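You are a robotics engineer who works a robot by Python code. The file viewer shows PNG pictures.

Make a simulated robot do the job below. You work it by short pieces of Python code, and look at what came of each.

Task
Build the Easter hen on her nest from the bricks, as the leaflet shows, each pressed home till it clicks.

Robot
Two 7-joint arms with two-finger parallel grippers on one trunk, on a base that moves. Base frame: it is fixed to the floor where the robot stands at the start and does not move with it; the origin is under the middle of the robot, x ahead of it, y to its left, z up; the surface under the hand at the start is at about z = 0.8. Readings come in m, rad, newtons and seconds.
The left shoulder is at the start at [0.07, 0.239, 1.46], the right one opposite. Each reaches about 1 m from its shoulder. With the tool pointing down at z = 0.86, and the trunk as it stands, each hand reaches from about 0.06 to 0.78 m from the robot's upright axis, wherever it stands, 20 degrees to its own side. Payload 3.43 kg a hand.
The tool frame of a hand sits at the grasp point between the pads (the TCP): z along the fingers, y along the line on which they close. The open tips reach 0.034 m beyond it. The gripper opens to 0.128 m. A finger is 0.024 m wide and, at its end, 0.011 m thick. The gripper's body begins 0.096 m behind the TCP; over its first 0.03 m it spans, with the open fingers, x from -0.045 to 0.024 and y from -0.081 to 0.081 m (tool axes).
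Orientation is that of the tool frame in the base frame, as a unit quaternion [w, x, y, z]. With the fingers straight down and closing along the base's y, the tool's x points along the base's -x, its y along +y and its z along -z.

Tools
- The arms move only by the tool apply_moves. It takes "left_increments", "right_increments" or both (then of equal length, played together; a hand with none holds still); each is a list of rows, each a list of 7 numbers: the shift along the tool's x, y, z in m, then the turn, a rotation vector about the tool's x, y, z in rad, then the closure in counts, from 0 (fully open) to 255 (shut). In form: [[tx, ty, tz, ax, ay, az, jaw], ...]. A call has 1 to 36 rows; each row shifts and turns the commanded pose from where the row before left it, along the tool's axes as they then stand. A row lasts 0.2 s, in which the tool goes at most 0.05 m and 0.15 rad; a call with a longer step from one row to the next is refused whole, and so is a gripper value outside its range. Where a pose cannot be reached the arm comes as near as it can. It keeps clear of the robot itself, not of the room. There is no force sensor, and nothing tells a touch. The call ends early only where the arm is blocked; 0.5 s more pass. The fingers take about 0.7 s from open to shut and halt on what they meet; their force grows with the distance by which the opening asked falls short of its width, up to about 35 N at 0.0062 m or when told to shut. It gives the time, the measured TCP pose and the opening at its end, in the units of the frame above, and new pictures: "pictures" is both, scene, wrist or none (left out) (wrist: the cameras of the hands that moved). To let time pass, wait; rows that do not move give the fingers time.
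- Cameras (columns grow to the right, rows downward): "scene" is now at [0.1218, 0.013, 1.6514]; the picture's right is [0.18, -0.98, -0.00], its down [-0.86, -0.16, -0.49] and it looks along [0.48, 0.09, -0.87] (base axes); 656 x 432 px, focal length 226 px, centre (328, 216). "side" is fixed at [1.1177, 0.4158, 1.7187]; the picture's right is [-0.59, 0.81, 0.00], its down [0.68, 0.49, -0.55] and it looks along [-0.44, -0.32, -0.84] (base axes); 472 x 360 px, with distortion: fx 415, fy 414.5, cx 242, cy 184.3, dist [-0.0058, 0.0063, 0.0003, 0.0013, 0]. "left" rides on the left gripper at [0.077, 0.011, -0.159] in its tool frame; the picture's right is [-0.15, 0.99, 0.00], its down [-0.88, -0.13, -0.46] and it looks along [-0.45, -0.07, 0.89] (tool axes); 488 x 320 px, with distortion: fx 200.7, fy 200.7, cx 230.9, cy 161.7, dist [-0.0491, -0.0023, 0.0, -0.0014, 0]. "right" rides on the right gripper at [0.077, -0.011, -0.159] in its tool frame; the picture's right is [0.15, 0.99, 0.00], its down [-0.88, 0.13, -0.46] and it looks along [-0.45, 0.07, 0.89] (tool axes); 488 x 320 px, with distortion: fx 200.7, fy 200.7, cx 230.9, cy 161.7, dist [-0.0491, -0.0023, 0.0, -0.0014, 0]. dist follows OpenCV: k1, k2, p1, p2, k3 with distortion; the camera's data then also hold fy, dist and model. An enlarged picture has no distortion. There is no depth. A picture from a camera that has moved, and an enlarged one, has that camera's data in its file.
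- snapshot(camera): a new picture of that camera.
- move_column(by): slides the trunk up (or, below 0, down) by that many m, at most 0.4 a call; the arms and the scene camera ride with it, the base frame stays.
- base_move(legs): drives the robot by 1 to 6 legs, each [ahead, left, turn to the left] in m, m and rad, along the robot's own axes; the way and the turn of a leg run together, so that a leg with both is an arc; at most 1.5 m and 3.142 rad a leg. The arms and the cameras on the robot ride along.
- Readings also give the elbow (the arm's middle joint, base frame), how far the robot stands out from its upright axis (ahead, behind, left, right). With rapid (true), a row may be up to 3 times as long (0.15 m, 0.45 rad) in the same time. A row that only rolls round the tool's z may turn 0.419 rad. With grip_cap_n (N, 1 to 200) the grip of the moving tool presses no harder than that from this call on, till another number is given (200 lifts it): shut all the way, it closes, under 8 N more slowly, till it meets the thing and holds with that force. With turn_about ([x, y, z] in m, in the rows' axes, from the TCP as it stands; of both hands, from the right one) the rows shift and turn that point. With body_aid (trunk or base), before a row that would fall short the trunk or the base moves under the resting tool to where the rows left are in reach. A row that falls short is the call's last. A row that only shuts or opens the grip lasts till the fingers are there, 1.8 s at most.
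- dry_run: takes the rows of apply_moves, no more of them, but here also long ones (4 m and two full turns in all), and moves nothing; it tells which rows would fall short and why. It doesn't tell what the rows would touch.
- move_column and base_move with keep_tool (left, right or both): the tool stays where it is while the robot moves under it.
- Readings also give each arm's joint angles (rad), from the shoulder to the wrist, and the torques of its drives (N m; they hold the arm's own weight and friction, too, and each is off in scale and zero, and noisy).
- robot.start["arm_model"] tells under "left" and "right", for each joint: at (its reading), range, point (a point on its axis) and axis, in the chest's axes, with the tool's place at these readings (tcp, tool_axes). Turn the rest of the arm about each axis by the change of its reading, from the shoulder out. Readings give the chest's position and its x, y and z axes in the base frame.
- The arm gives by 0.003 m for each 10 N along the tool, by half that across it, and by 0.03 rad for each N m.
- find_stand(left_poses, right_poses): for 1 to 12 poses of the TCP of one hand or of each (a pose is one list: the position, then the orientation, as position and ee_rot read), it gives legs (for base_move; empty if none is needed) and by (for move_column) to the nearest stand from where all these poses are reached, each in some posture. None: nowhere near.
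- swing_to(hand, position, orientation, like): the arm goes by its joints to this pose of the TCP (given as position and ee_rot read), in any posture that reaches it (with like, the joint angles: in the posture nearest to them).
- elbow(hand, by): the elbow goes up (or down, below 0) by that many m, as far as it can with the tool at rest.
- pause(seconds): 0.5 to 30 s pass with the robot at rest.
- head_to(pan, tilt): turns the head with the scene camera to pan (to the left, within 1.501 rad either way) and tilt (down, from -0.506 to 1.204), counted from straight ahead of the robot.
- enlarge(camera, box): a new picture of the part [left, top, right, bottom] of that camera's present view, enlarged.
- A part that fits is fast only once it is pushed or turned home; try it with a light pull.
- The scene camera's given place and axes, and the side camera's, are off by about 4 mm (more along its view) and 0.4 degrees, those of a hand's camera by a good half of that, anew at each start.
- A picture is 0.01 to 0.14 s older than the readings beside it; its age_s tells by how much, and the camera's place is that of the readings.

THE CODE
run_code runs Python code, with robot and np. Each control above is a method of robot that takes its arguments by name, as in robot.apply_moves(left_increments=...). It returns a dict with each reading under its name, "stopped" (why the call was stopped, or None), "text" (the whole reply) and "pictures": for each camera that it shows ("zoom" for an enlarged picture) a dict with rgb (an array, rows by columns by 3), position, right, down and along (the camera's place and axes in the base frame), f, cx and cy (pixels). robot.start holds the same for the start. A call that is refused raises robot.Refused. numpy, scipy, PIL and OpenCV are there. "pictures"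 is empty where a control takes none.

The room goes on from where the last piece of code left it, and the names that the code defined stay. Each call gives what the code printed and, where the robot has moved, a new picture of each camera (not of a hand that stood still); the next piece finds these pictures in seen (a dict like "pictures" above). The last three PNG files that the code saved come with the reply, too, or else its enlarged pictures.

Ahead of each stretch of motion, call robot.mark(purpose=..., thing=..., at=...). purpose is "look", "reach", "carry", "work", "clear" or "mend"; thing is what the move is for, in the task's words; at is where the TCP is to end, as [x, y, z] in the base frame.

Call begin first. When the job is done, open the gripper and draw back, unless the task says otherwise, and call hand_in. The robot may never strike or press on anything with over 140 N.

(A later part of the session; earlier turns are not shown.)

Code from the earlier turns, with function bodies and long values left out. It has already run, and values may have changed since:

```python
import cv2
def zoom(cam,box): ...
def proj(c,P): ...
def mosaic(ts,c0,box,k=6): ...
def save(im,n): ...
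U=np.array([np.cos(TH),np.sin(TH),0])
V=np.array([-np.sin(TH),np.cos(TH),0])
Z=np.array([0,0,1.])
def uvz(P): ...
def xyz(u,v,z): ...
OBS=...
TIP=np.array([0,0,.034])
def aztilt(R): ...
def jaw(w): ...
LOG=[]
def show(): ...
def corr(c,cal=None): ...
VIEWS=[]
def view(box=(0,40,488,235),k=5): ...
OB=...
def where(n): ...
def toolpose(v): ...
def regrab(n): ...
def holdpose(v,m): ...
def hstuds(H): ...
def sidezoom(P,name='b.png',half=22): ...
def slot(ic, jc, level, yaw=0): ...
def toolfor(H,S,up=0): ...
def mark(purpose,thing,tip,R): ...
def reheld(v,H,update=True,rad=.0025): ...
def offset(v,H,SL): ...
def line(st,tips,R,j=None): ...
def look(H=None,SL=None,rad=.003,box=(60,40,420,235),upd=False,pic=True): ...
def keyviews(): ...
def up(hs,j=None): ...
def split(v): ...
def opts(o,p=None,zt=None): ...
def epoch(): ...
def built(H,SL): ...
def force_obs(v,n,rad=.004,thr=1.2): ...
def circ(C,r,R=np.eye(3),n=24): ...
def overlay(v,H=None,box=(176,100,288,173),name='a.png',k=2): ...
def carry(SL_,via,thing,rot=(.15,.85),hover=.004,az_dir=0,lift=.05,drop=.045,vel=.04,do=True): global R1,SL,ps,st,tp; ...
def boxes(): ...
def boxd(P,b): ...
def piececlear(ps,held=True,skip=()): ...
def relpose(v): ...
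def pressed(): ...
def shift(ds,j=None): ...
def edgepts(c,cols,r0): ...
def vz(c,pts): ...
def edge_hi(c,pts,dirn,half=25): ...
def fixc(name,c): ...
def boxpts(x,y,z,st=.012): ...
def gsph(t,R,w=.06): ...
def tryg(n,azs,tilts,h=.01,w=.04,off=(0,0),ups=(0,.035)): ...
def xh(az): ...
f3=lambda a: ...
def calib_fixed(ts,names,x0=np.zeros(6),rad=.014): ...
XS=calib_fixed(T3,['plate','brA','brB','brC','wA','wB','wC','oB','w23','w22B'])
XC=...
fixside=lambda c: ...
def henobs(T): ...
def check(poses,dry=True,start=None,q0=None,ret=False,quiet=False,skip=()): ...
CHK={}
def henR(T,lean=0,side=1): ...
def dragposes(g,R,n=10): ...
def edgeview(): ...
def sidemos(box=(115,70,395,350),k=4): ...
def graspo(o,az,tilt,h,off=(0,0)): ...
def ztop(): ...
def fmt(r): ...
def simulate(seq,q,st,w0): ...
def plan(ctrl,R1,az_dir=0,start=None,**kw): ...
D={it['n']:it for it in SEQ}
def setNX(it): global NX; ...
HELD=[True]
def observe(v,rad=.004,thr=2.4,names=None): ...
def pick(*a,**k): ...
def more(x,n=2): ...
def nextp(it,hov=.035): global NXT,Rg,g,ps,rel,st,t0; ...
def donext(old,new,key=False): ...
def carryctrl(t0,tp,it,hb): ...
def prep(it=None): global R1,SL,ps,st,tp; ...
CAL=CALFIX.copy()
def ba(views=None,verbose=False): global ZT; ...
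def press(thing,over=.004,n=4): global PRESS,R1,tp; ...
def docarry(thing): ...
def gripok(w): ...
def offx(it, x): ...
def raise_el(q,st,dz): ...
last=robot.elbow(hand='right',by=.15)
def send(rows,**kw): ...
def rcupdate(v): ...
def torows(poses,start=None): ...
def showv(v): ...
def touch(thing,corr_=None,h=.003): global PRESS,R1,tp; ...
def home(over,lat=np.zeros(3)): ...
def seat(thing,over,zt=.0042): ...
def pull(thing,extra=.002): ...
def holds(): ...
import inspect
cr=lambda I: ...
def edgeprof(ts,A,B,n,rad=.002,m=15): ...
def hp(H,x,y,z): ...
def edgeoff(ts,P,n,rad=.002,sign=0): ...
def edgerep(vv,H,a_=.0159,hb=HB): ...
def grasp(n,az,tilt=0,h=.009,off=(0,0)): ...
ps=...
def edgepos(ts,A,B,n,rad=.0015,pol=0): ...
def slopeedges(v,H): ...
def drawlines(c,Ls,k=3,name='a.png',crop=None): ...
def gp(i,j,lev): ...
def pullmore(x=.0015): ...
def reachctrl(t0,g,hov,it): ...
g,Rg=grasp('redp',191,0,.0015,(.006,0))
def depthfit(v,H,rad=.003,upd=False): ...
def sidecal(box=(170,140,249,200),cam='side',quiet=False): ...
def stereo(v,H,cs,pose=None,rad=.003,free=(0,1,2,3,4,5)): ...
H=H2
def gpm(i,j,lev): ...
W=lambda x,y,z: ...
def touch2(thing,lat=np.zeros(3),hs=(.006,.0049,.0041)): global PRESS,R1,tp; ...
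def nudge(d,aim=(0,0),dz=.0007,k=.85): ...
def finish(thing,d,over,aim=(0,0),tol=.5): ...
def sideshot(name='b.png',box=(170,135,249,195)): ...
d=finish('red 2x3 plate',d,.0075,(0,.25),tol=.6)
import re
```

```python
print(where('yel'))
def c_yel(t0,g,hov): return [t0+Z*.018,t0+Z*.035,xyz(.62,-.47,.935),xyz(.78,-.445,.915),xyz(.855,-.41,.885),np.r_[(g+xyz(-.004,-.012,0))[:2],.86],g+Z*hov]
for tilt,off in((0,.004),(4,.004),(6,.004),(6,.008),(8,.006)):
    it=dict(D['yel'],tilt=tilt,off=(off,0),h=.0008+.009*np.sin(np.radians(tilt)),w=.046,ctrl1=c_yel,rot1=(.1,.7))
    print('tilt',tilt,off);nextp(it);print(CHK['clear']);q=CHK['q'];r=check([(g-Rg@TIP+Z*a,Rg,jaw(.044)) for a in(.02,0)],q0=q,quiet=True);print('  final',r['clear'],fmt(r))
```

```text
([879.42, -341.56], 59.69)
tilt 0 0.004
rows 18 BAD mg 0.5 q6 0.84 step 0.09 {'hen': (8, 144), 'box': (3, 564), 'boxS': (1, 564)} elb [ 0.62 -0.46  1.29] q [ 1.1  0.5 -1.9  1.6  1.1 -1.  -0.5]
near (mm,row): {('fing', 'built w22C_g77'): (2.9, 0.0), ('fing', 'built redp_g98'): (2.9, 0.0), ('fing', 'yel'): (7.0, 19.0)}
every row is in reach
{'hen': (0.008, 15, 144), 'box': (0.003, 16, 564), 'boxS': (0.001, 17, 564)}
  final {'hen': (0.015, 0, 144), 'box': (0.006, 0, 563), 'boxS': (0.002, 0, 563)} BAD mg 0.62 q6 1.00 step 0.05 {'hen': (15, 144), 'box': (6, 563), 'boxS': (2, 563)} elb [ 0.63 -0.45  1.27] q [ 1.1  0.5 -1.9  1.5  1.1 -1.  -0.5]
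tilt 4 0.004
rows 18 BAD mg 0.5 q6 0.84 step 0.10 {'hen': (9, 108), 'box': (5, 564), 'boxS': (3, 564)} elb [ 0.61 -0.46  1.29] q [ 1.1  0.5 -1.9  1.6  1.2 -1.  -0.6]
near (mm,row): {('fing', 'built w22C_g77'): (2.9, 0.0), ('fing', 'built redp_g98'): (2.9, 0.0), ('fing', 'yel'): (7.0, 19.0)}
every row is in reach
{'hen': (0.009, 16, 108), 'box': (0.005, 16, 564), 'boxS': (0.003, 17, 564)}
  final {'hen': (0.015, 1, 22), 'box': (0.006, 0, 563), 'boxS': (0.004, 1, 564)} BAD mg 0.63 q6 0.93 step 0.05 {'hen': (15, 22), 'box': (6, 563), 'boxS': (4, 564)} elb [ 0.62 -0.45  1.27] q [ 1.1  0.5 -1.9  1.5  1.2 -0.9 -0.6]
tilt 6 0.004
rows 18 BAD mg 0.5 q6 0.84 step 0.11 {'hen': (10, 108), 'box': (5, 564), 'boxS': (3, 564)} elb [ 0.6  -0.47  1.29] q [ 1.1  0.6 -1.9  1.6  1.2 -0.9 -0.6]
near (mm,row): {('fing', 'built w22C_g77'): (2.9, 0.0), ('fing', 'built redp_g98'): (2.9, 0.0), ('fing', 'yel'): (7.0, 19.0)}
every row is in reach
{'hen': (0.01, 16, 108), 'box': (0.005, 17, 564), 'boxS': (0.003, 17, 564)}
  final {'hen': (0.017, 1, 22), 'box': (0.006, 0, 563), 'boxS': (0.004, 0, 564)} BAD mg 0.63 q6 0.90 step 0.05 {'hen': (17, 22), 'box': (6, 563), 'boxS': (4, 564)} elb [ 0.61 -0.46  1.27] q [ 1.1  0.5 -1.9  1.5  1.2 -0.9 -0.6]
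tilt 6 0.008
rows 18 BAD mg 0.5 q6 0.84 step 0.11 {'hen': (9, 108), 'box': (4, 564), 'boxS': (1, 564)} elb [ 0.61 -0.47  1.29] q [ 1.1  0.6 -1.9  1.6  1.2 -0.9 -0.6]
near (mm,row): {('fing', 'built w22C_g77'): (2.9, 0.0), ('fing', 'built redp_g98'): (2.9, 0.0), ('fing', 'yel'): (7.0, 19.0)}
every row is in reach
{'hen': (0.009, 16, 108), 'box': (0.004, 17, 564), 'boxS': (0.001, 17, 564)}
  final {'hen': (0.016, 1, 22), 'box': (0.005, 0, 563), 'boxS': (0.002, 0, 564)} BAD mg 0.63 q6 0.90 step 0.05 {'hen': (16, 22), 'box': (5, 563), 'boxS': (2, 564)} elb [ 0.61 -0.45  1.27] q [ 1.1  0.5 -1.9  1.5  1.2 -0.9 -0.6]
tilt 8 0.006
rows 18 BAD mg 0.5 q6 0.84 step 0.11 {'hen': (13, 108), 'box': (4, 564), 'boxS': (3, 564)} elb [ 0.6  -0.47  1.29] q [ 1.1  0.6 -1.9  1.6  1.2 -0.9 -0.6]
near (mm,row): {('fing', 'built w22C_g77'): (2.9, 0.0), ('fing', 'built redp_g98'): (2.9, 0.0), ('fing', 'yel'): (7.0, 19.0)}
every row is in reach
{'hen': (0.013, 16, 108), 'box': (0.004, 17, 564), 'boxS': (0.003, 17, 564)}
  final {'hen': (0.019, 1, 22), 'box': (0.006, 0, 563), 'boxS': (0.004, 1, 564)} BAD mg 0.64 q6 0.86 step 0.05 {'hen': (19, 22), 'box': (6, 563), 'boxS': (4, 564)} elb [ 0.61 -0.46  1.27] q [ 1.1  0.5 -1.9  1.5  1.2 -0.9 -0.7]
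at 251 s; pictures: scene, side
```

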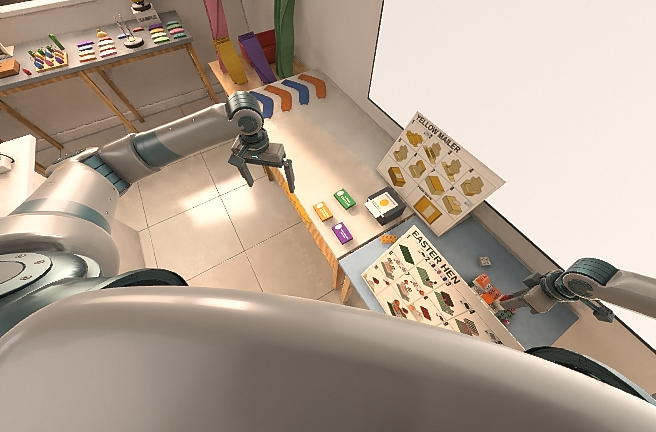

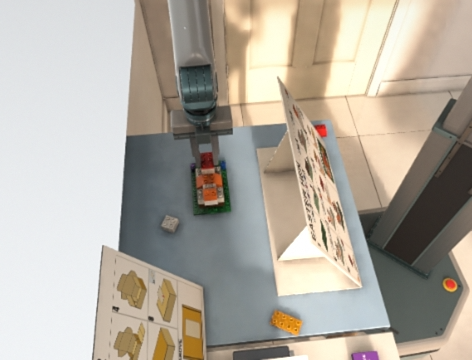

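```python
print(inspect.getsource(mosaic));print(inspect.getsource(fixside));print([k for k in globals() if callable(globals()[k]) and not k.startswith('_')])
vv=VIEWS[76];c0=corr(vv['raw'][0],CAL+vv['d'])
def viewmos(vv,box=(-1.25,-.75,.1,.35),f=800):
    c=dict(corr(vv['raw'][0],CAL+vv['d']));W_=int((box[2]-box[0])*f);H_=int((box[3]-box[1])*f);out=np.zeros((H_,W_,3),np.uint8)
    X,Y=np.meshgrid(np.arange(W_)/f+box[0],np.arange(H_)/f+box[1])
    for t in vv['raw']:
        mx=(X*t['f']+t['cx']).astype('f4');my=(Y*t['f']+t['cy']).astype('f4');h,w=t['rgb'].shape[:2];k=(mx>=0)&(my>=0)&(mx<w-1)&(my<h-1)
        out[k]=cv2.remap(t['rgb'],mx,my,cv2.INTER_LINEAR)[k]
    c.update(rgb=out,f=f,cx=-box[0]*f,cy=-box[1]*f);return c
c76=viewmos(vv)
Ls=[(xyz(.925,-.48,.875),xyz(.925,-.33,.875),(0,255,0)),(xyz(.925,-.48,.80),xyz(.925,-.33,.80),(0,255,0)),(xyz(.925,-.33,.80),xyz(.925,-.33,.875),(0,255,0))]
drawlines(c76,Ls,k=1,name='a.png')
sd=fixside(zoom('side',(220,270,340,360)));drawlines(sd,Ls,k=2.5,name='b.png')
sc=zoom('scene',(345,175,445,255));drawlines(sc,Ls,k=2.2,name='c.png')
```

```text
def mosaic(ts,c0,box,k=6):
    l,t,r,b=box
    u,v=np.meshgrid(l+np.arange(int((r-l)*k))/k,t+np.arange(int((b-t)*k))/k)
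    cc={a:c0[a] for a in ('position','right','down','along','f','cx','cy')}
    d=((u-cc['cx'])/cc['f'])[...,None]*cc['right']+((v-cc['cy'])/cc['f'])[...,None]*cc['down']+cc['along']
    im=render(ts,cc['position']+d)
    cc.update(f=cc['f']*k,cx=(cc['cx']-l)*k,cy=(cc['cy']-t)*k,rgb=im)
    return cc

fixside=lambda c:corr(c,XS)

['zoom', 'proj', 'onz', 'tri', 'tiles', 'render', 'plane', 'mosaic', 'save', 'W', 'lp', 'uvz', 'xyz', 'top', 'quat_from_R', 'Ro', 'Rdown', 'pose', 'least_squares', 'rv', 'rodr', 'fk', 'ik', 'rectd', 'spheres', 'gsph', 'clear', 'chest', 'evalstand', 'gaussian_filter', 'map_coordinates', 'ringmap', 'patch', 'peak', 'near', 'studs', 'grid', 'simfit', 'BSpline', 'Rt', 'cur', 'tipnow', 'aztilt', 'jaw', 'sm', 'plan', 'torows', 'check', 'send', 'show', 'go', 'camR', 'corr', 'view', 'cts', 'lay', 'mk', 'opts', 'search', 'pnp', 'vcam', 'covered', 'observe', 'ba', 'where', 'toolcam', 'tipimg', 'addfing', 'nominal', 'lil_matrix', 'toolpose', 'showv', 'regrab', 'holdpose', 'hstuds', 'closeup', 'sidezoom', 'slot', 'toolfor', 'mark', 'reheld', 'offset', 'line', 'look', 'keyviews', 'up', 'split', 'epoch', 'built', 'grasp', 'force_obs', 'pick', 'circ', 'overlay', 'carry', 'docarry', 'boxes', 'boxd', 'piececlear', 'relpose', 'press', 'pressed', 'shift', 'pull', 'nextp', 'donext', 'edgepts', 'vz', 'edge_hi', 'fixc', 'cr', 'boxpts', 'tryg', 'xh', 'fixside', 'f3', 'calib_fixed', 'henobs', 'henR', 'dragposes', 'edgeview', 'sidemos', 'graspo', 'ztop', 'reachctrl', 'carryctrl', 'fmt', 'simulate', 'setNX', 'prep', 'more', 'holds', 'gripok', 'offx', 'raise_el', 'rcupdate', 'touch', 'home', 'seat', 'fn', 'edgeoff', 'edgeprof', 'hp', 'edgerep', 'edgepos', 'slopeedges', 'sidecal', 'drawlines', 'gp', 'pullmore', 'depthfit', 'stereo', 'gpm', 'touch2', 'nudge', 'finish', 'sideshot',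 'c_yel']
at 251 s; pictures: a.png, b.png, c.png
```

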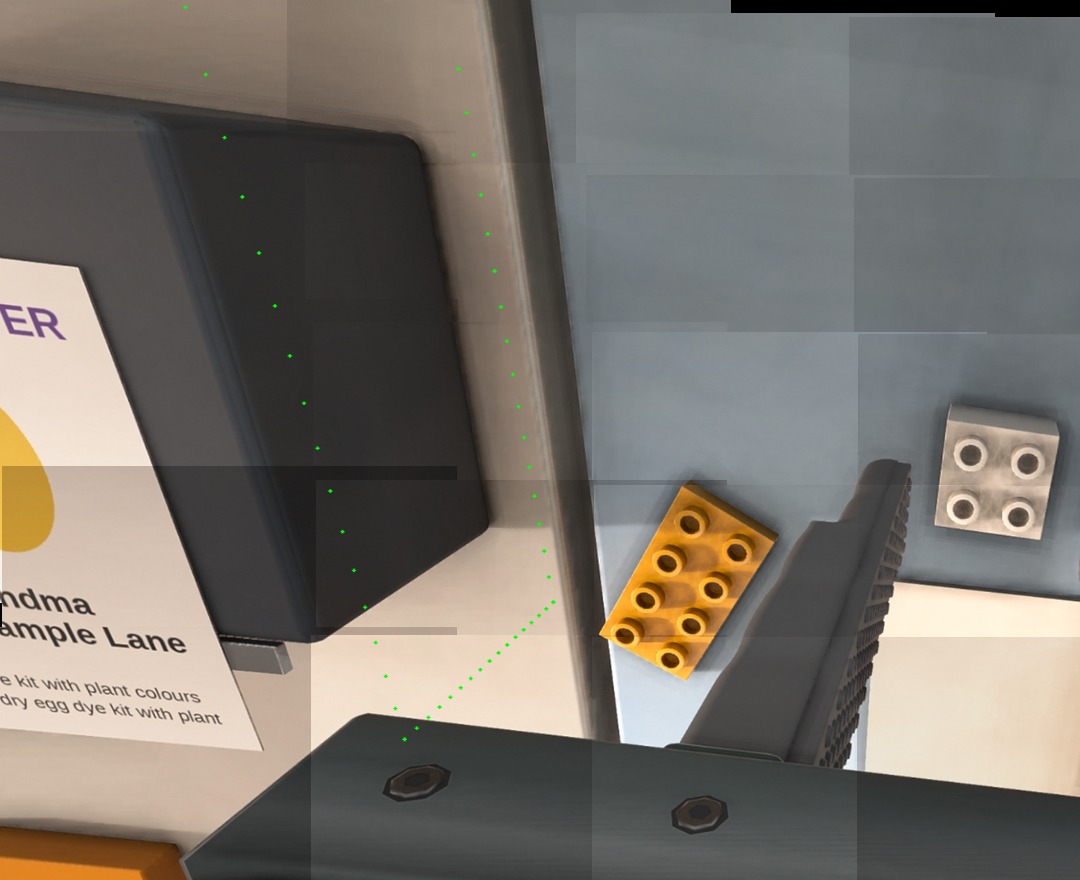

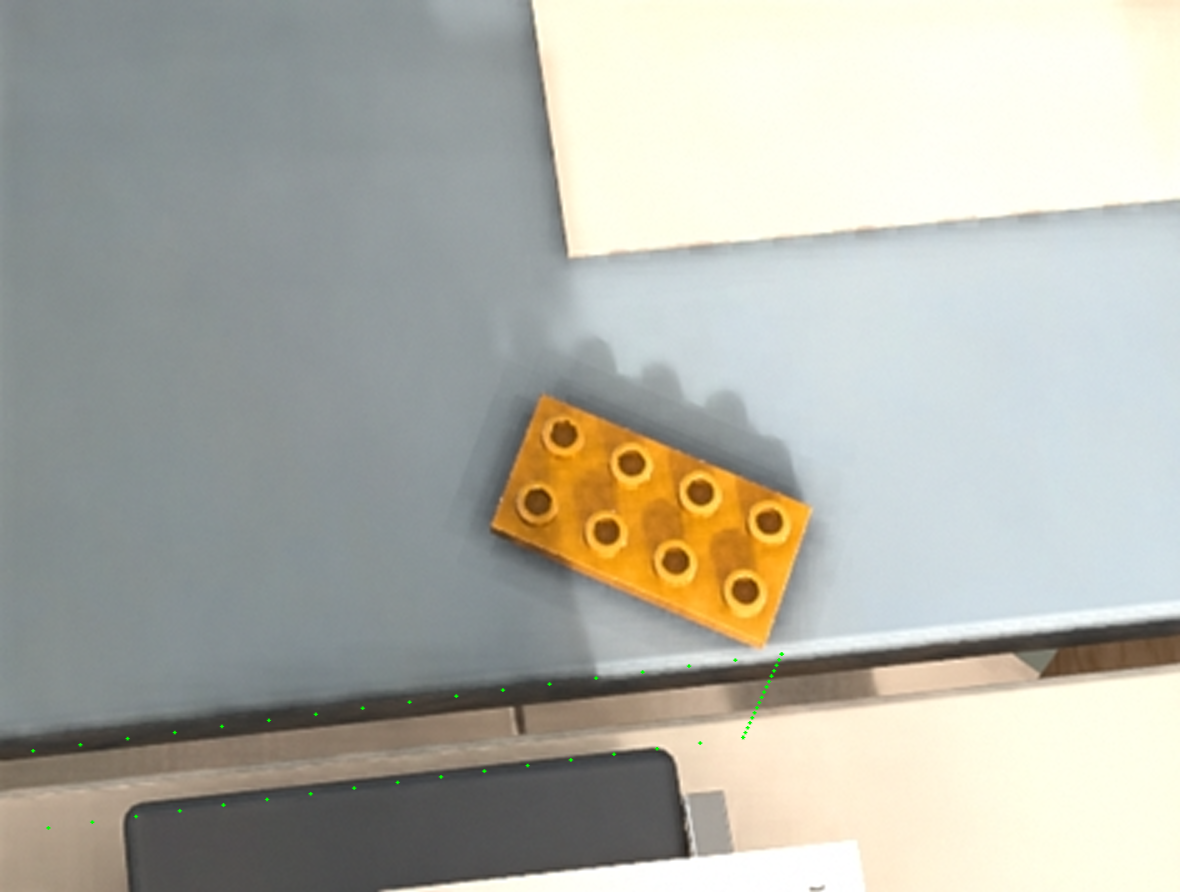

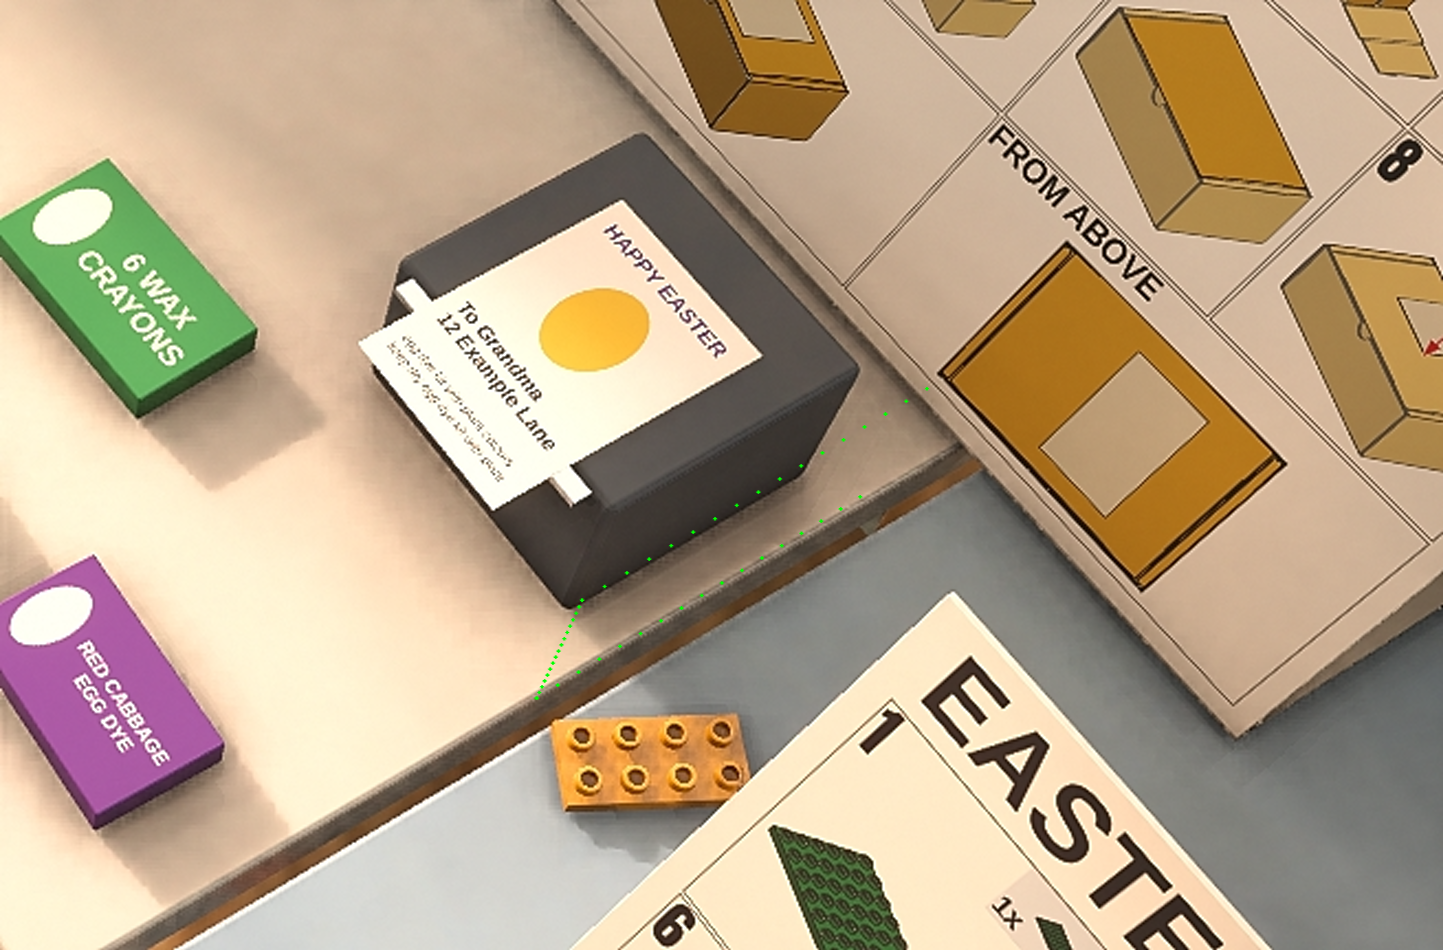

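```python
print(XC,XS)
scc=corr(sc,XC)
def T3_(*a):
    A=np.zeros((3,3));b=np.zeros(3);L=[]
    for c,uv in a:
        d=(uv[0]-c['cx'])/c['f']*c['right']+(uv[1]-c['cy'])/c['f']*c['down']+c['along'];d/=np.linalg.norm(d);M=np.eye(3)-np.outer(d,d);A+=M;b+=M@c['position'];L.append((M,c['position']))
    P=np.linalg.solve(A,b);return f3(P),[round(float(np.linalg.norm(M@(P-o)))*1000,1) for M,o in L]
k=lambda x,y,s:((x+.5)/s-.5,(y+.5)/s-.5)
print('box top +v',T3_((c76,(312,640)),(sd,k(676,748,2.5)),(scc,k(606,507,2.2))))
print('box top -v',T3_((c76,(155,122)),(sd,k(124,806,2.5)),(scc,k(857,370,2.2))))
print('box bottom +v',T3_((c76,(489,526)),(scc,k(568,608,2.2))))
print('box bottom -v',T3_((c76,(418,138)),(scc,k(803,476,2.2))))
print('yellow corner',T3_((c76,(600,635)),(sd,k(764,645,2.5)),(scc,k(552,720,2.2))))
o,a,b,la,lb=OBS['hen'];C=o+a*la+b*lb;print('leaflet corner model',f3(C),(proj(scc,C)+.5)*2.2-.5)
s2=fixside(zoom('side',(270,200,380,300)));drawlines(s2,[(C,C-a*.08,(0,255,0)),(C,o+a*la,(0,255,0))],k=2.5,name='b.png')
```

```text
[ 0.00362362  0.00478129 -0.00192872 -0.00186896 -0.00425473  0.00029625] [-0.00189999  0.00236559 -0.00352773 -0.00005491 -0.00535948  0.00155586]
box top +v (array([ 941.1, -354.9,  873.7]), [1.3, 1.6, 1.0])
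box top -v (array([ 937.8, -462.4,  872.7]), [0.4, 1.1, 1.0])
box bottom +v (array([ 940.4, -356.2,  801. ]), [0.1, 0.1])
box bottom -v (array([ 937.5, -463.3,  800.2]), [0.8, 0.8])
yellow corner (array([ 908.1, -322.2,  805.6]), [0.2, 0.4, 0.3])
leaflet corner model [ 819.4 -308.1 1065.9] [949.03804973 586.73659572]
at 251 s; pictures: b.png
```

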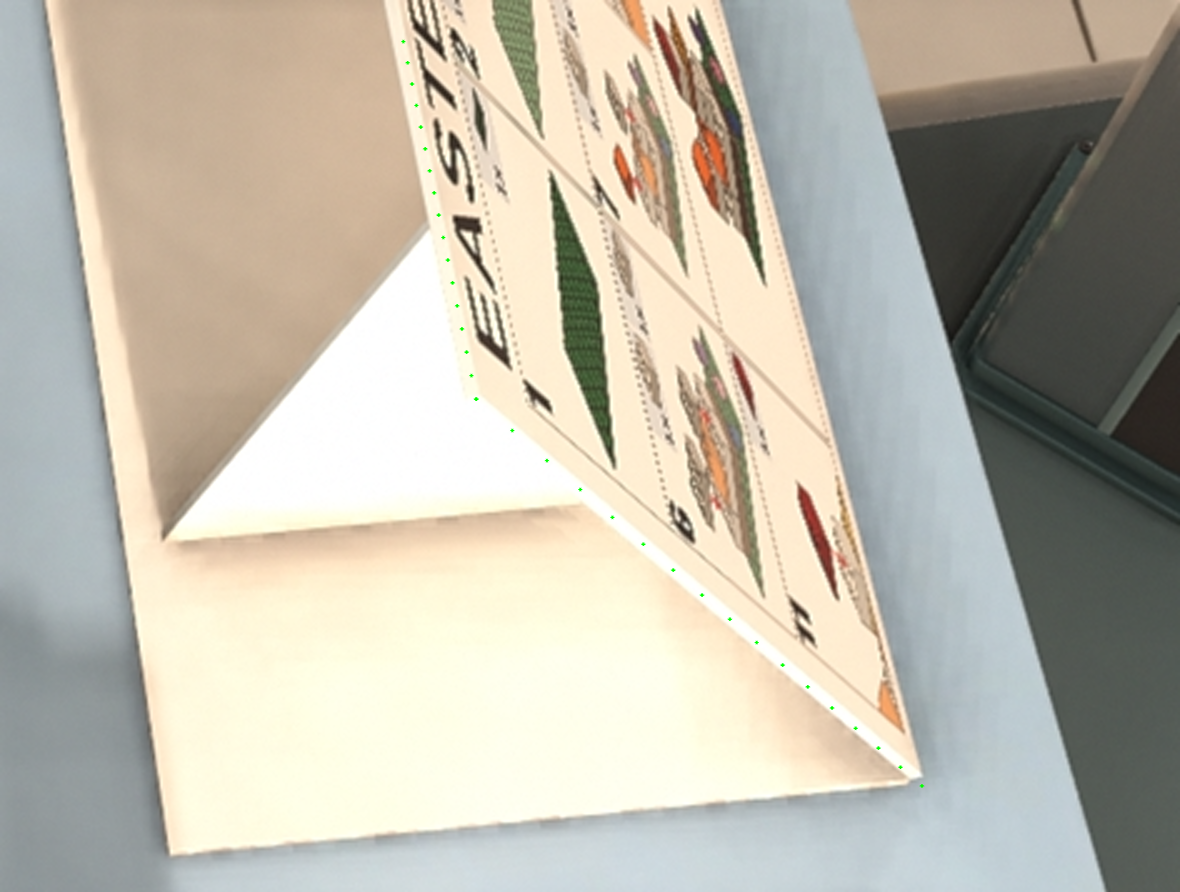

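```python
OBS['box']=(xyz(.937,-.466,.876),U,V,.14,.135);OBS['boxS']=(xyz(.937,-.466,.79),Z,V,.086,.114)
xh_=xyz(np.cos(np.radians(239.7)),np.sin(np.radians(239.7)),0)
def c_yel(t0,g,hov):
    hv=g+xh_*.022+Z*.026
    return [t0+Z*.018,t0+Z*.035,xyz(.62,-.47,.935),xyz(.77,-.45,.905),xyz(.835,-.425,.865),hv+xh_*.025+Z*.012,hv]
for tilt in(3,5):
    it=dict(D['yel'],tilt=tilt,off=(.004,0),h=.0008+.009*np.sin(np.radians(tilt)),w=.046,ctrl1=c_yel,rot1=(.1,.7))
    print('tilt',tilt);print(nextp(it));print(CHK['clear']);q=CHK['q'];r=check([(g-Rg@TIP+(xh_*.022+Z*.026)*a,Rg,jaw(.044)) for a in(.75,.5,.25,0)],q0=q,quiet=True);print('  final',r['clear'],fmt(r))
for p_,R_,j_ in ps: print(f3(p_+R_@TIP), np.round(aztilt(R_),1), round(.128*(1-j_/255),3))
```

```text
tilt 3
rows 17 ok  mg 0.5 q6 0.84 step 0.11 {'hen': (23, 108), 'box': (26, 563), 'boxS': (25, 564)} elb [ 0.6  -0.47  1.29] q [ 1.1  0.6 -1.9  1.6  1.2 -1.  -0.6]
near (mm,row): {('fing', 'built w22C_g77'): (2.9, 0.0), ('fing', 'built redp_g98'): (2.9, 0.0), ('fing', 'yel'): (7.0, 18.0)}
every row is in reach
True
{'hen': (0.023, 16, 108), 'mail': (0.079, 10, 624), 'box': (0.026, 16, 563), 'boxS': (0.025, 16, 564)}
  final {'hen': (0.014, 3, 22), 'box': (0.017, 3, 561), 'boxS': (0.016, 3, 564)} BAD mg 0.63 q6 0.95 step 0.02 {'hen': (14, 22), 'box': (17, 561), 'boxS': (16, 564)} elb [ 0.62 -0.45  1.27] q [ 1.1  0.5 -1.9  1.5  1.1 -0.9 -0.6]
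tilt 5
rows 17 ok  mg 0.5 q6 0.84 step 0.11 {'hen': (28, 108), 'box': (27, 563), 'boxS': (26, 564)} elb [ 0.6  -0.47  1.29] q [ 1.1  0.6 -1.9  1.6  1.2 -0.9 -0.6]
near (mm,row): {('fing', 'built w22C_g77'): (2.9, 0.0), ('fing', 'built redp_g98'): (2.9, 0.0), ('fing', 'yel'): (7.0, 18.0)}
every row is in reach
True
{'hen': (0.028, 16, 108), 'mail': (0.079, 10, 624), 'box': (0.027, 16, 563), 'boxS': (0.026, 16, 564)}
  final {'hen': (0.016, 3, 22), 'box': (0.019, 3, 561), 'boxS': (0.016, 3, 564)} ok  mg 0.63 q6 0.91 step 0.02 {'hen': (16, 22), 'box': (19, 561), 'boxS': (16, 564)} elb [ 0.61 -0.45  1.27] q [ 1.1  0.5 -1.9  1.5  1.2 -0.9 -0.6]
[ 491.1 -478.1  895.9] [179.6  -2.   -0.3] 0.04
[ 491.1 -478.1  917. ] [179.6  -2.   -0.3] 0.04
[ 520.6 -476.2  924.1] [181.4  -1.8  -0.3] 0.04
[ 555.1 -474.1  928.1] [187.2  -1.1  -0.3] 0.04
[ 585.8 -471.9  930.1] [193.8  -0.3  -0.2] 0.041
[ 614.1 -469.4  929.9] [200.7   0.5  -0.2] 0.042
[ 641.1 -466.6  928.1] [207.7   1.3  -0.2] 0.043
[ 667.6 -463.5  924.8] [214.8   2.1  -0.1] 0.044
[ 694.6 -460.1  920.1] [221.7   2.9  -0.1] 0.044
[ 723.  -455.9  913.9] [228.5   3.7  -0.1] 0.045
[ 753.9 -450.5  905.5] [234.9   4.4  -0. ] 0.046
[ 787.4 -442.5  893. ] [239.7   5.   -0. ] 0.046
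[ 819.  -429.7  874.3] [239.7   5.   -0. ] 0.046
[ 843.5 -406.9  854.8] [239.7   5.   -0. ] 0.046
[ 856.9 -381.2  840. ] [239.7   5.   -0. ] 0.046
[ 866.  -364.7  830.7] [239.7   5.   -0. ] 0.046
[ 870.3 -357.1  826.5] [239.7   5.   -0. ] 0.046
at 251 s; pictures: scene, side
```

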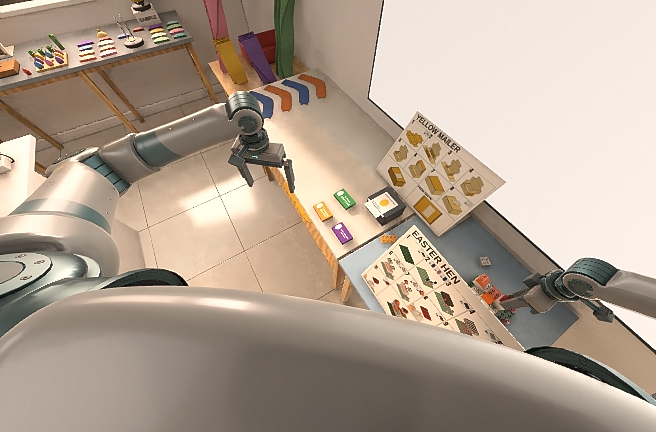

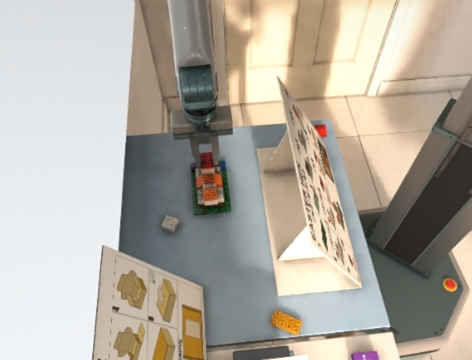

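```python
D['yel'].update(tilt=4,off=(.004,0),h=.0014,w=.046,ctrl1=c_yel,rot1=(.1,.7))
if nextp(D['yel']):
    v=donext('red 2x3 plate','yellow 2x4 plate')
    g,Rg=grasp('yel',240,4,.0014,(.004,0));st=toolpose(v);t0=st[0]+st[1]@TIP
    r=check([(g+(t0-g)*a-Rg@TIP,Rg,jaw(.044)) for a in(.75,.5,.25,0)],quiet=True);print('  final',r['clear'],fmt(r))
    z=zoom('side',(220,190,380,340));save(cv2.resize(z['rgb'],None,fx=2.5,fy=2.5,interpolation=cv2.INTER_CUBIC),'b.png')
    z=zoom('scene',(360,170,500,262));save(cv2.resize(z['rgb'],None,fx=2,fy=2,interpolation=cv2.INTER_CUBIC),'c.png')
```

```text
rows 17 ok  mg 0.5 q6 0.84 step 0.11 {'hen': (25, 108), 'box': (26, 563), 'boxS': (26, 564)} elb [ 0.6  -0.47  1.29] q [ 1.1  0.6 -1.9  1.6  1.2 -1.  -0.6]
near (mm,row): {('fing', 'built w22C_g77'): (2.9, 0.0), ('fing', 'built redp_g98'): (2.9, 0.0), ('fing', 'yel'): (7.0, 18.0)}
every row is in reach
t 256.4 tip [ 869.48 -357.88  827.18] az,tilt,roll [239.28   3.94   0.23] w 0.0457 elbow [ 0.6  -0.47  1.3 ] q [1.159, 0.579, -1.972, 1.602, 1.178, -0.934, -0.583] tq [20.41, 2.75, 7.69, 1.95, 0.05, 0.04, -0.08]
model q [ 1.13  0.57 -1.93  1.58  1.18 -0.95 -0.62]
yel [3.8 4.1 4.6 4.6 4.8 4.7 4.9 4.8] [[-0.9, -0.2], [-1.0, -0.1], [-0.8, -0.0], [-0.9, 0.0], [-0.7, 0.1], [-0.8, 0.2], [-0.6, 0.3], [-0.8, 0.3]]
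 view 104 8 plate 0 med 0.65 bad 0 d [ 0.01 -0.67  1.12  1.57  0.13  0.06] plate ([509.34, -479.24], -0.27)
by camera: tip [ 869.51 -358.6   828.09] az,tilt,roll [239.29   3.75   0.25]
 turn vs commanded (deg) [0.02 0.31 0.4 ]
yel ([878.12, -342.49], 59.74)
  final {'hen': (0.014, 3, 22), 'box': (0.019, 3, 561), 'boxS': (0.017, 3, 564)} BAD mg 0.59 q6 0.90 step 0.03 {'hen': (14, 22), 'box': (19, 561), 'boxS': (17, 564)} elb [ 0.62 -0.46  1.28] q [ 1.1  0.5 -2.   1.5  1.2 -0.9 -0.6]
at 256 s; pictures: scene, right, side, a.png, b.png, c.png
```

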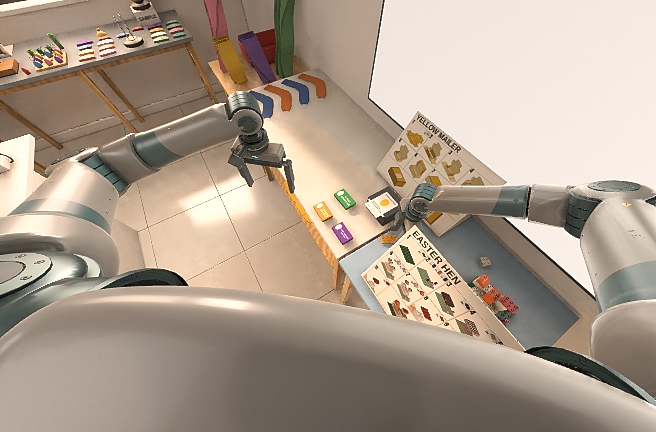

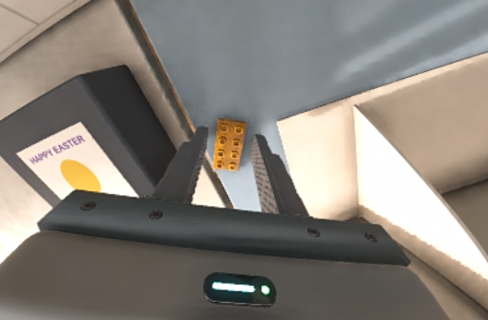

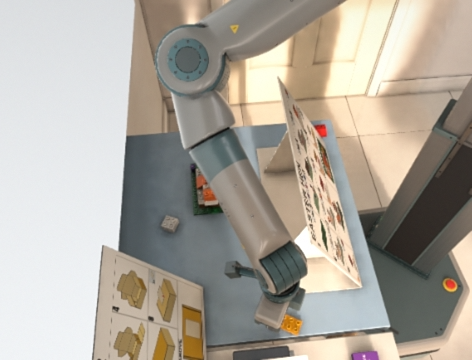

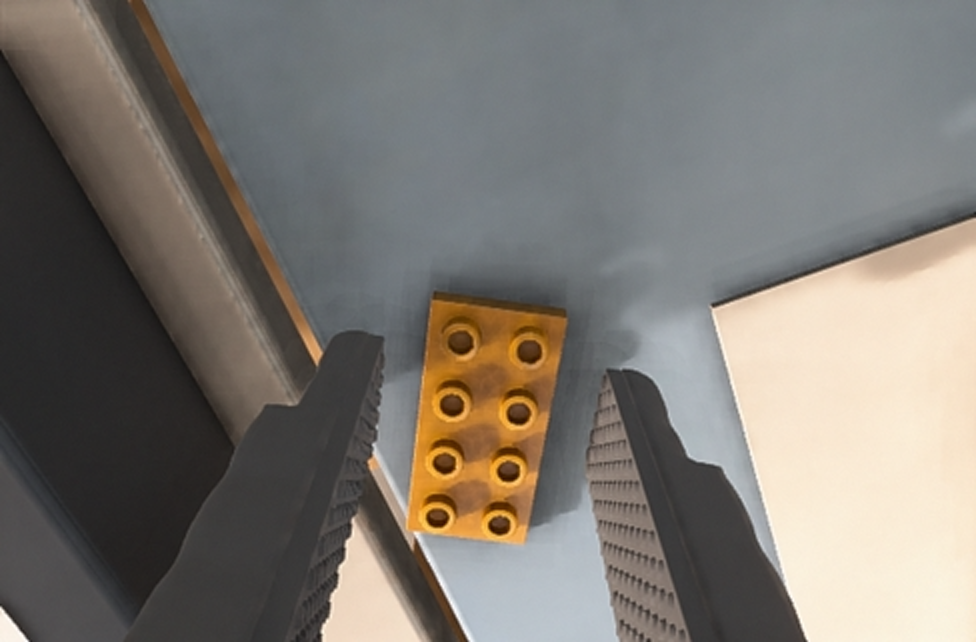

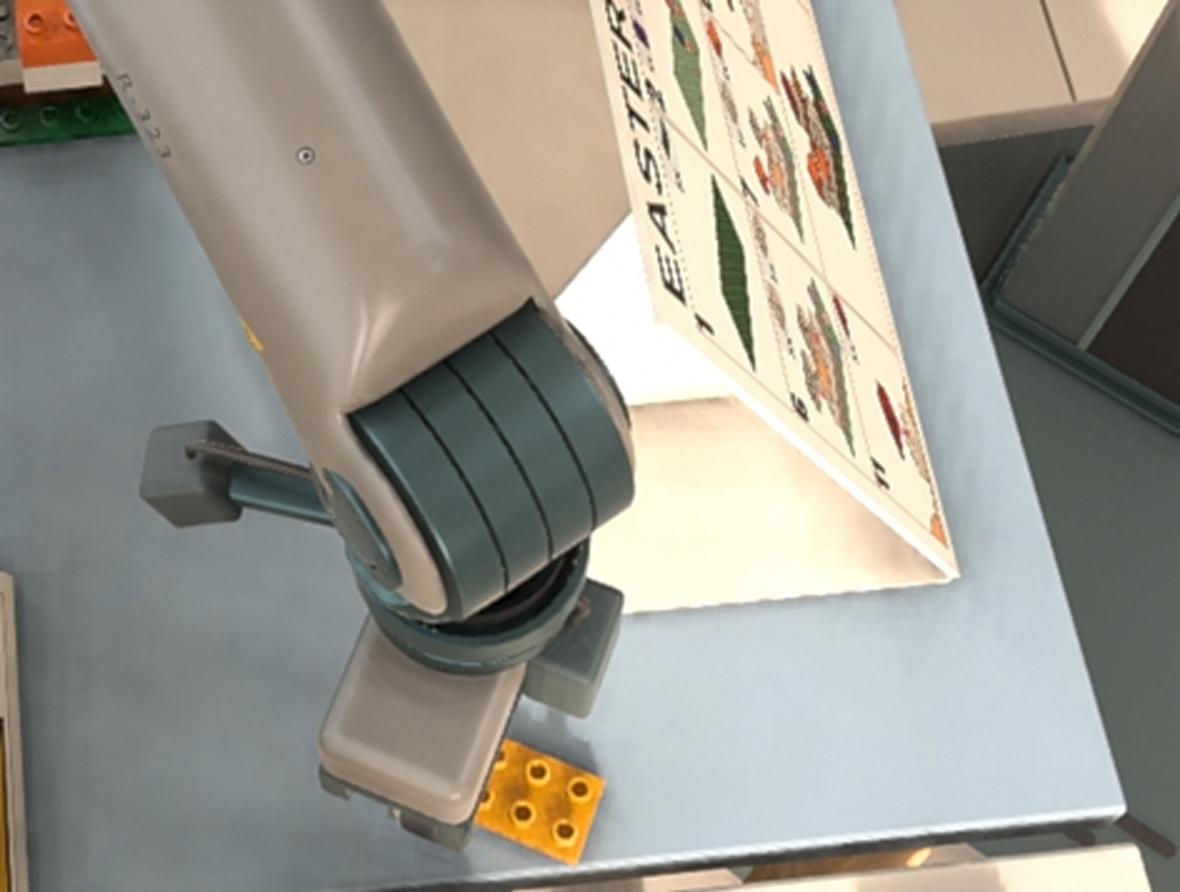

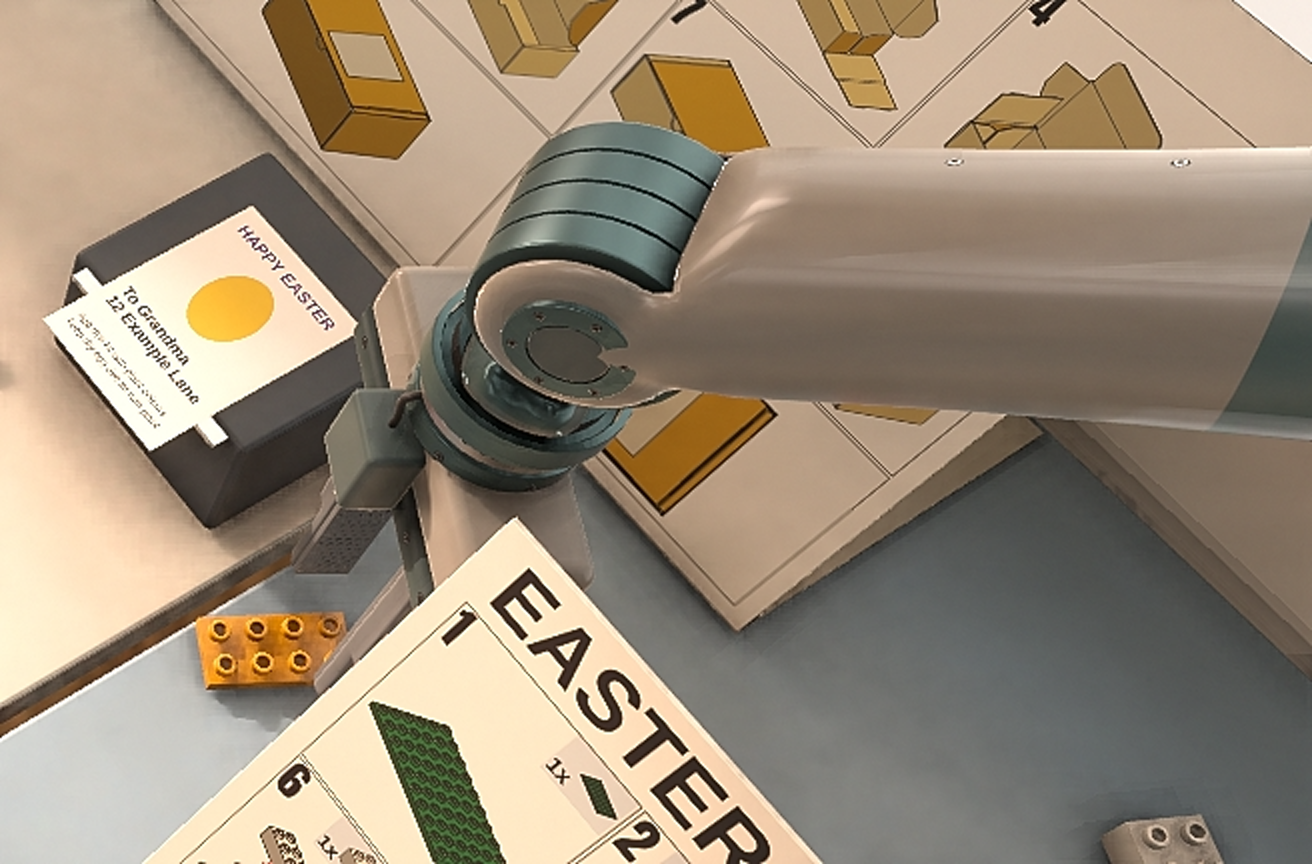

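```python
def pick2(thing,ctrl,w=.043,hold=1):
    global H
    HELD[0]=False;n=NX['n'];v=VIEWS[-1];g,Rg=grasp(n,NX['az'],NX['tilt'],NX['h'],NX['off']);st=toolpose(v);t0=st[0]+st[1]@TIP
    ps=plan(ctrl(t0,g),Rg,w=w,start=st,v=.012,acc=.005,rot=(0,.5),jw=(0,.4),vend=.003)
    r=check(ps,quiet=True);print(fmt(r));piececlear(ps,False);HELD[0]=True;assert r['margin'].min()>.2 and r['q6']>.35 and min(b[0] for b in r['clear'].values())>.011
    mark('reach',thing,g,Rg);send(torows(ps,st)+[[0,0,0,0,0,0,255.]]*(1+hold));show();print('wanted',(uvz(g)*1000).round(2))
    print('before',where(n));m=regrab(n);v=view((0,20,488,235));v['key']=False;observe(v,.004);force_obs(v,m);ba();showv(v);H=holdpose(v,m);print('after',where(m));overlay(v,H,name='b.png');depthfit(v,H);return v
v=pick2('yellow 2x4 plate',lambda t0,g:[g+(t0-g)*np.array([.5,.5,.65]),g+Z*.007,g],w=.0425)
print(gripok(.032),last['right_width'])
```

```text
BAD mg 0.59 q6 0.90 step 0.02 {'hen': (14, 22), 'box': (20, 571), 'boxS': (18, 573)} elb [ 0.62 -0.46  1.28] q [ 1.1  0.5 -2.   1.5  1.2 -0.9 -0.6]
near (mm,row): {('fing', 'yel'): (5.1, 2.25)}
t 258.4 tip [ 880.73 -336.59  801.5 ] az,tilt,roll [240.01   4.33   0.08] w 0.0309 elbow [ 0.62 -0.46  1.28] q [1.117, 0.52, -1.986, 1.543, 1.155, -0.895, -0.569] tq [19.08, 3.55, 6.54, 1.35, -0.32, -0.16, -0.02]
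wanted [ 880.14 -339.03  800.32]
before ([878.12, -342.49], 59.74)
yel_g105 [3.9 3.9 3.6 3.6 3.6 4.4 4.7 4.6] [[-0.1, 0.5], [-0.2, 0.5], [-0.2, 0.6], [-0.1, 0.6], [-0.1, 0.7], [0.0, 0.7], [0.0, 0.8], [-0.0, 0.8]]
 view 105 8 plate 0 med 0.74 bad 0 d [ 0.01 -0.33  0.54  0.93  0.18  0.1 ] plate ([509.34, -479.24], -0.27)
by camera: tip [ 880.24 -338.1   800.15] az,tilt,roll [239.98   4.28   0.01]
 turn vs commanded (deg) [-0.   -0.01  0.11]
in hand: bottom centre [ 4.96 -0.01 34.86] yaw rel -179.75
after ([877.8, -342.33], 59.73)
in-hand change xyz mm [ 0.06 -0.01 -0.18] yaw 0.0 rms 0.047 [3.9 3.9 3.7 3.7 3.6 4.5 4.7 4.6]
True 0.0309
at 258 s; pictures: scene, right, side, b.png
```

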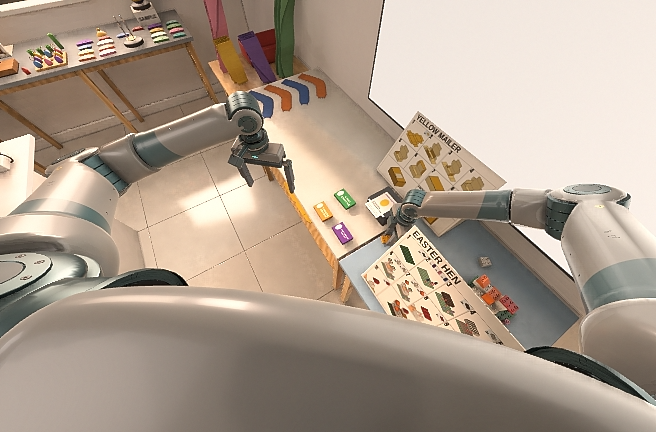

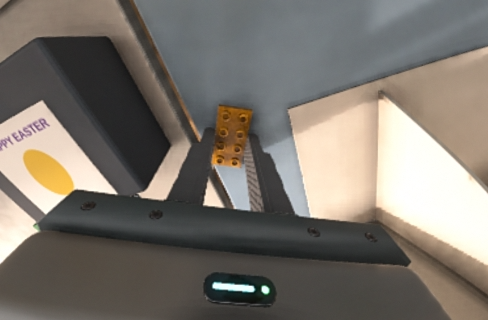

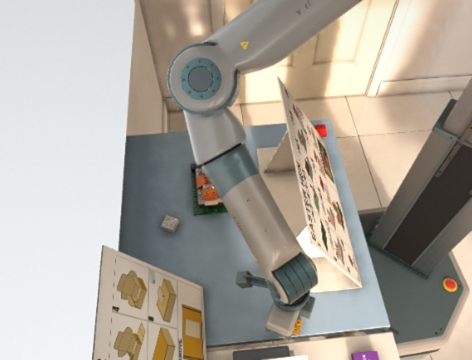

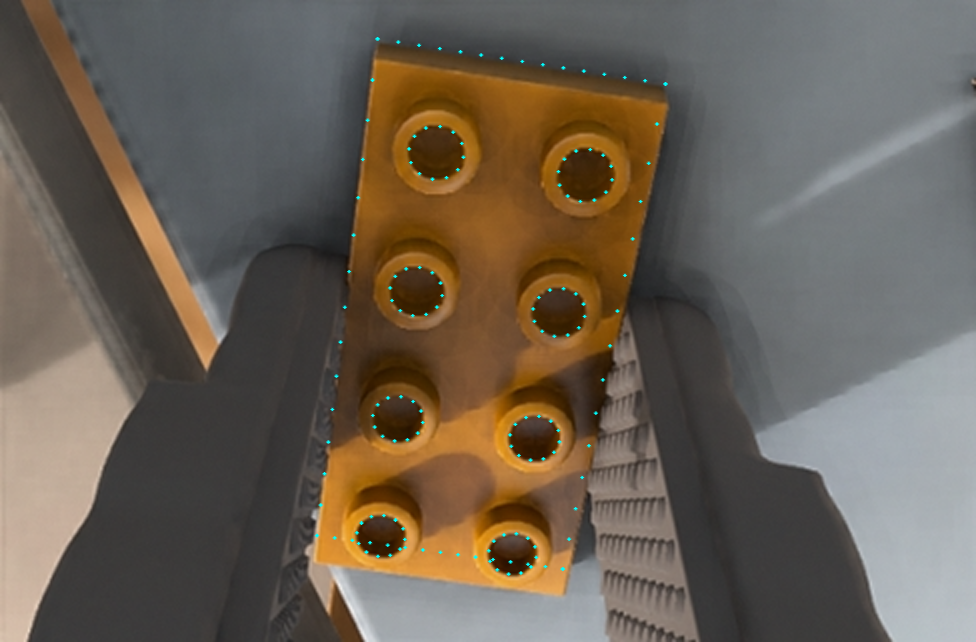

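```python
NX['ctrl2']=lambda t0,tp:[t0+Z*.006,t0+xh_*.022+Z*.026,xyz(.84,-.42,.865),xyz(.77,-.45,.91),xyz(.62,-.472,.94),np.r_[tp[:2],.932],tp+Z*.016,tp]
NX['rot2']=(.33,.84)
ok=prep();print(ok,CHK['clear'])
ps=[(st[0]+Z*.0008,st[1],255.),(st[0]+Z*.003,st[1],255.)]+ps
for p_,R_,j_ in ps: print(f3(p_+R_@TIP), np.round(aztilt(R_),1),j_)
if CHK['margin'].min()>.2 and CHK['q6']>.35 and min(b[0] for b in CHK['clear'].values())>=.013: v=docarry('yellow 2x4 plate');depthfit(v,H)
```

```text
rows 20 BAD mg 0.48 q6 0.70 step 0.10 {'hen': (15, 22), 'box': (38, 562), 'boxS': (40, 564)} elb [ 0.24 -0.43  1.42] q [ 1.2  1.5 -2.1  2.   1.1 -0.7 -0.1]
to [180.    4.3   0. ] [ 482.2 -479.1  899.2]
near (mm,row): {('fing', 'built redp_g98'): (5.3, 19.0), ('piece', 'built redp_g98'): (5.0, 19.0)}
every row is in reach
False {'hen': (0.015, 0, 22), 'box': (0.038, 0, 562), 'boxS': (0.04, 0, 564)}
[ 880.2 -338.1  800.9] [240.    4.3   0. ] 255.0
[ 880.2 -338.1  803.1] [240.    4.3   0. ] 255.0
[ 879.1 -340.1  806.4] [240.    4.3   0. ] 255.0
[ 874.3 -348.3  816.9] [240.    4.3   0. ] 255.0
[ 866.2 -364.   829.5] [240.    4.3   0. ] 255.0
[ 855.4 -386.7  844.5] [240.    4.3   0. ] 255.0
[ 838.  -412.8  863. ] [240.    4.3   0. ] 255.0
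[ 811.4 -432.   883.3] [240.    4.3   0. ] 255.0
[ 779.8 -443.8  900.6] [238.    4.3   0. ] 255.0
[ 749.5 -451.4  911.5] [231.9   4.3   0. ] 255.0
[ 722.2 -456.7  919. ] [225.1   4.3   0. ] 255.0
[ 696.7 -460.7  924.6] [218.1   4.3   0. ] 255.0
[ 672.1 -464.2  929.2] [211.    4.3   0. ] 255.0
[ 647.4 -467.3  932.7] [203.8   4.3   0. ] 255.0
[ 621.7 -470.1  935.2] [196.8   4.3   0. ] 255.0
[ 593.8 -472.7  936.7] [189.8   4.3   0. ] 255.0
[ 562.  -474.9  936.5] [183.4   4.3   0. ] 255.0
[ 527.3 -476.8  934.3] [180.    4.3   0. ] 255.0
[ 498.3 -478.3  930.7] [180.    4.3   0. ] 255.0
[ 482.2 -479.1  920.2] [180.    4.3   0. ] 255.0
[ 482.2 -479.1  906. ] [180.    4.3   0. ] 255.0
[ 482.2 -479.1  899.2] [180.    4.3   0. ] 255.0
t 264.0 tip [ 483.15 -480.06  898.9 ] az,tilt,roll [179.96   4.38  -0.12] w 0.0309 elbow [ 0.24 -0.43  1.42] q [1.082, 1.508, -1.981, 1.963, 1.093, -0.703, -0.086] tq [5.26, 9.7, 6.59, 1.79, -0.14, -0.1, 0.01]
model q [ 1.15  1.5  -2.06  1.95  1.11 -0.7  -0.1 ]
 view 106 28 plate 24 med 0.57 bad 0 d [-0.5  -0.63  1.39 -0.54 -1.13 -0.06] plate ([508.6, -477.83], -0.21)
by camera: tip [ 482.89 -480.4   897.55] az,tilt,roll [180.04   4.28  -0.1 ]
 turn vs commanded (deg) [ 0.1  -0.01  0.03]
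held studs shift [[-0.05, -0.14], [-0.04, -0.09], [-0.04, 0.03], [-0.06, -0.09], [-0.03, 0.11], [-0.04, -0.02], [-0.04, 0.08], [-0.07, 0.07]] [4.2 4.1 3.9 4.  3.5 3.9 4.2 4.2]
piece - seat (u,v,z mm) [ 1.41 -2.69  7.8 ] turn about u,v,z [-0.1  0.  -0. ]
in-hand change xyz mm [ 0.   -0.    0.11] yaw -0.2 rms 0.039 [4.2 4.1 3.9 4.  3.5 3.9 4.2 4.2]
at 264 s; pictures: scene, right, side, a.png
```

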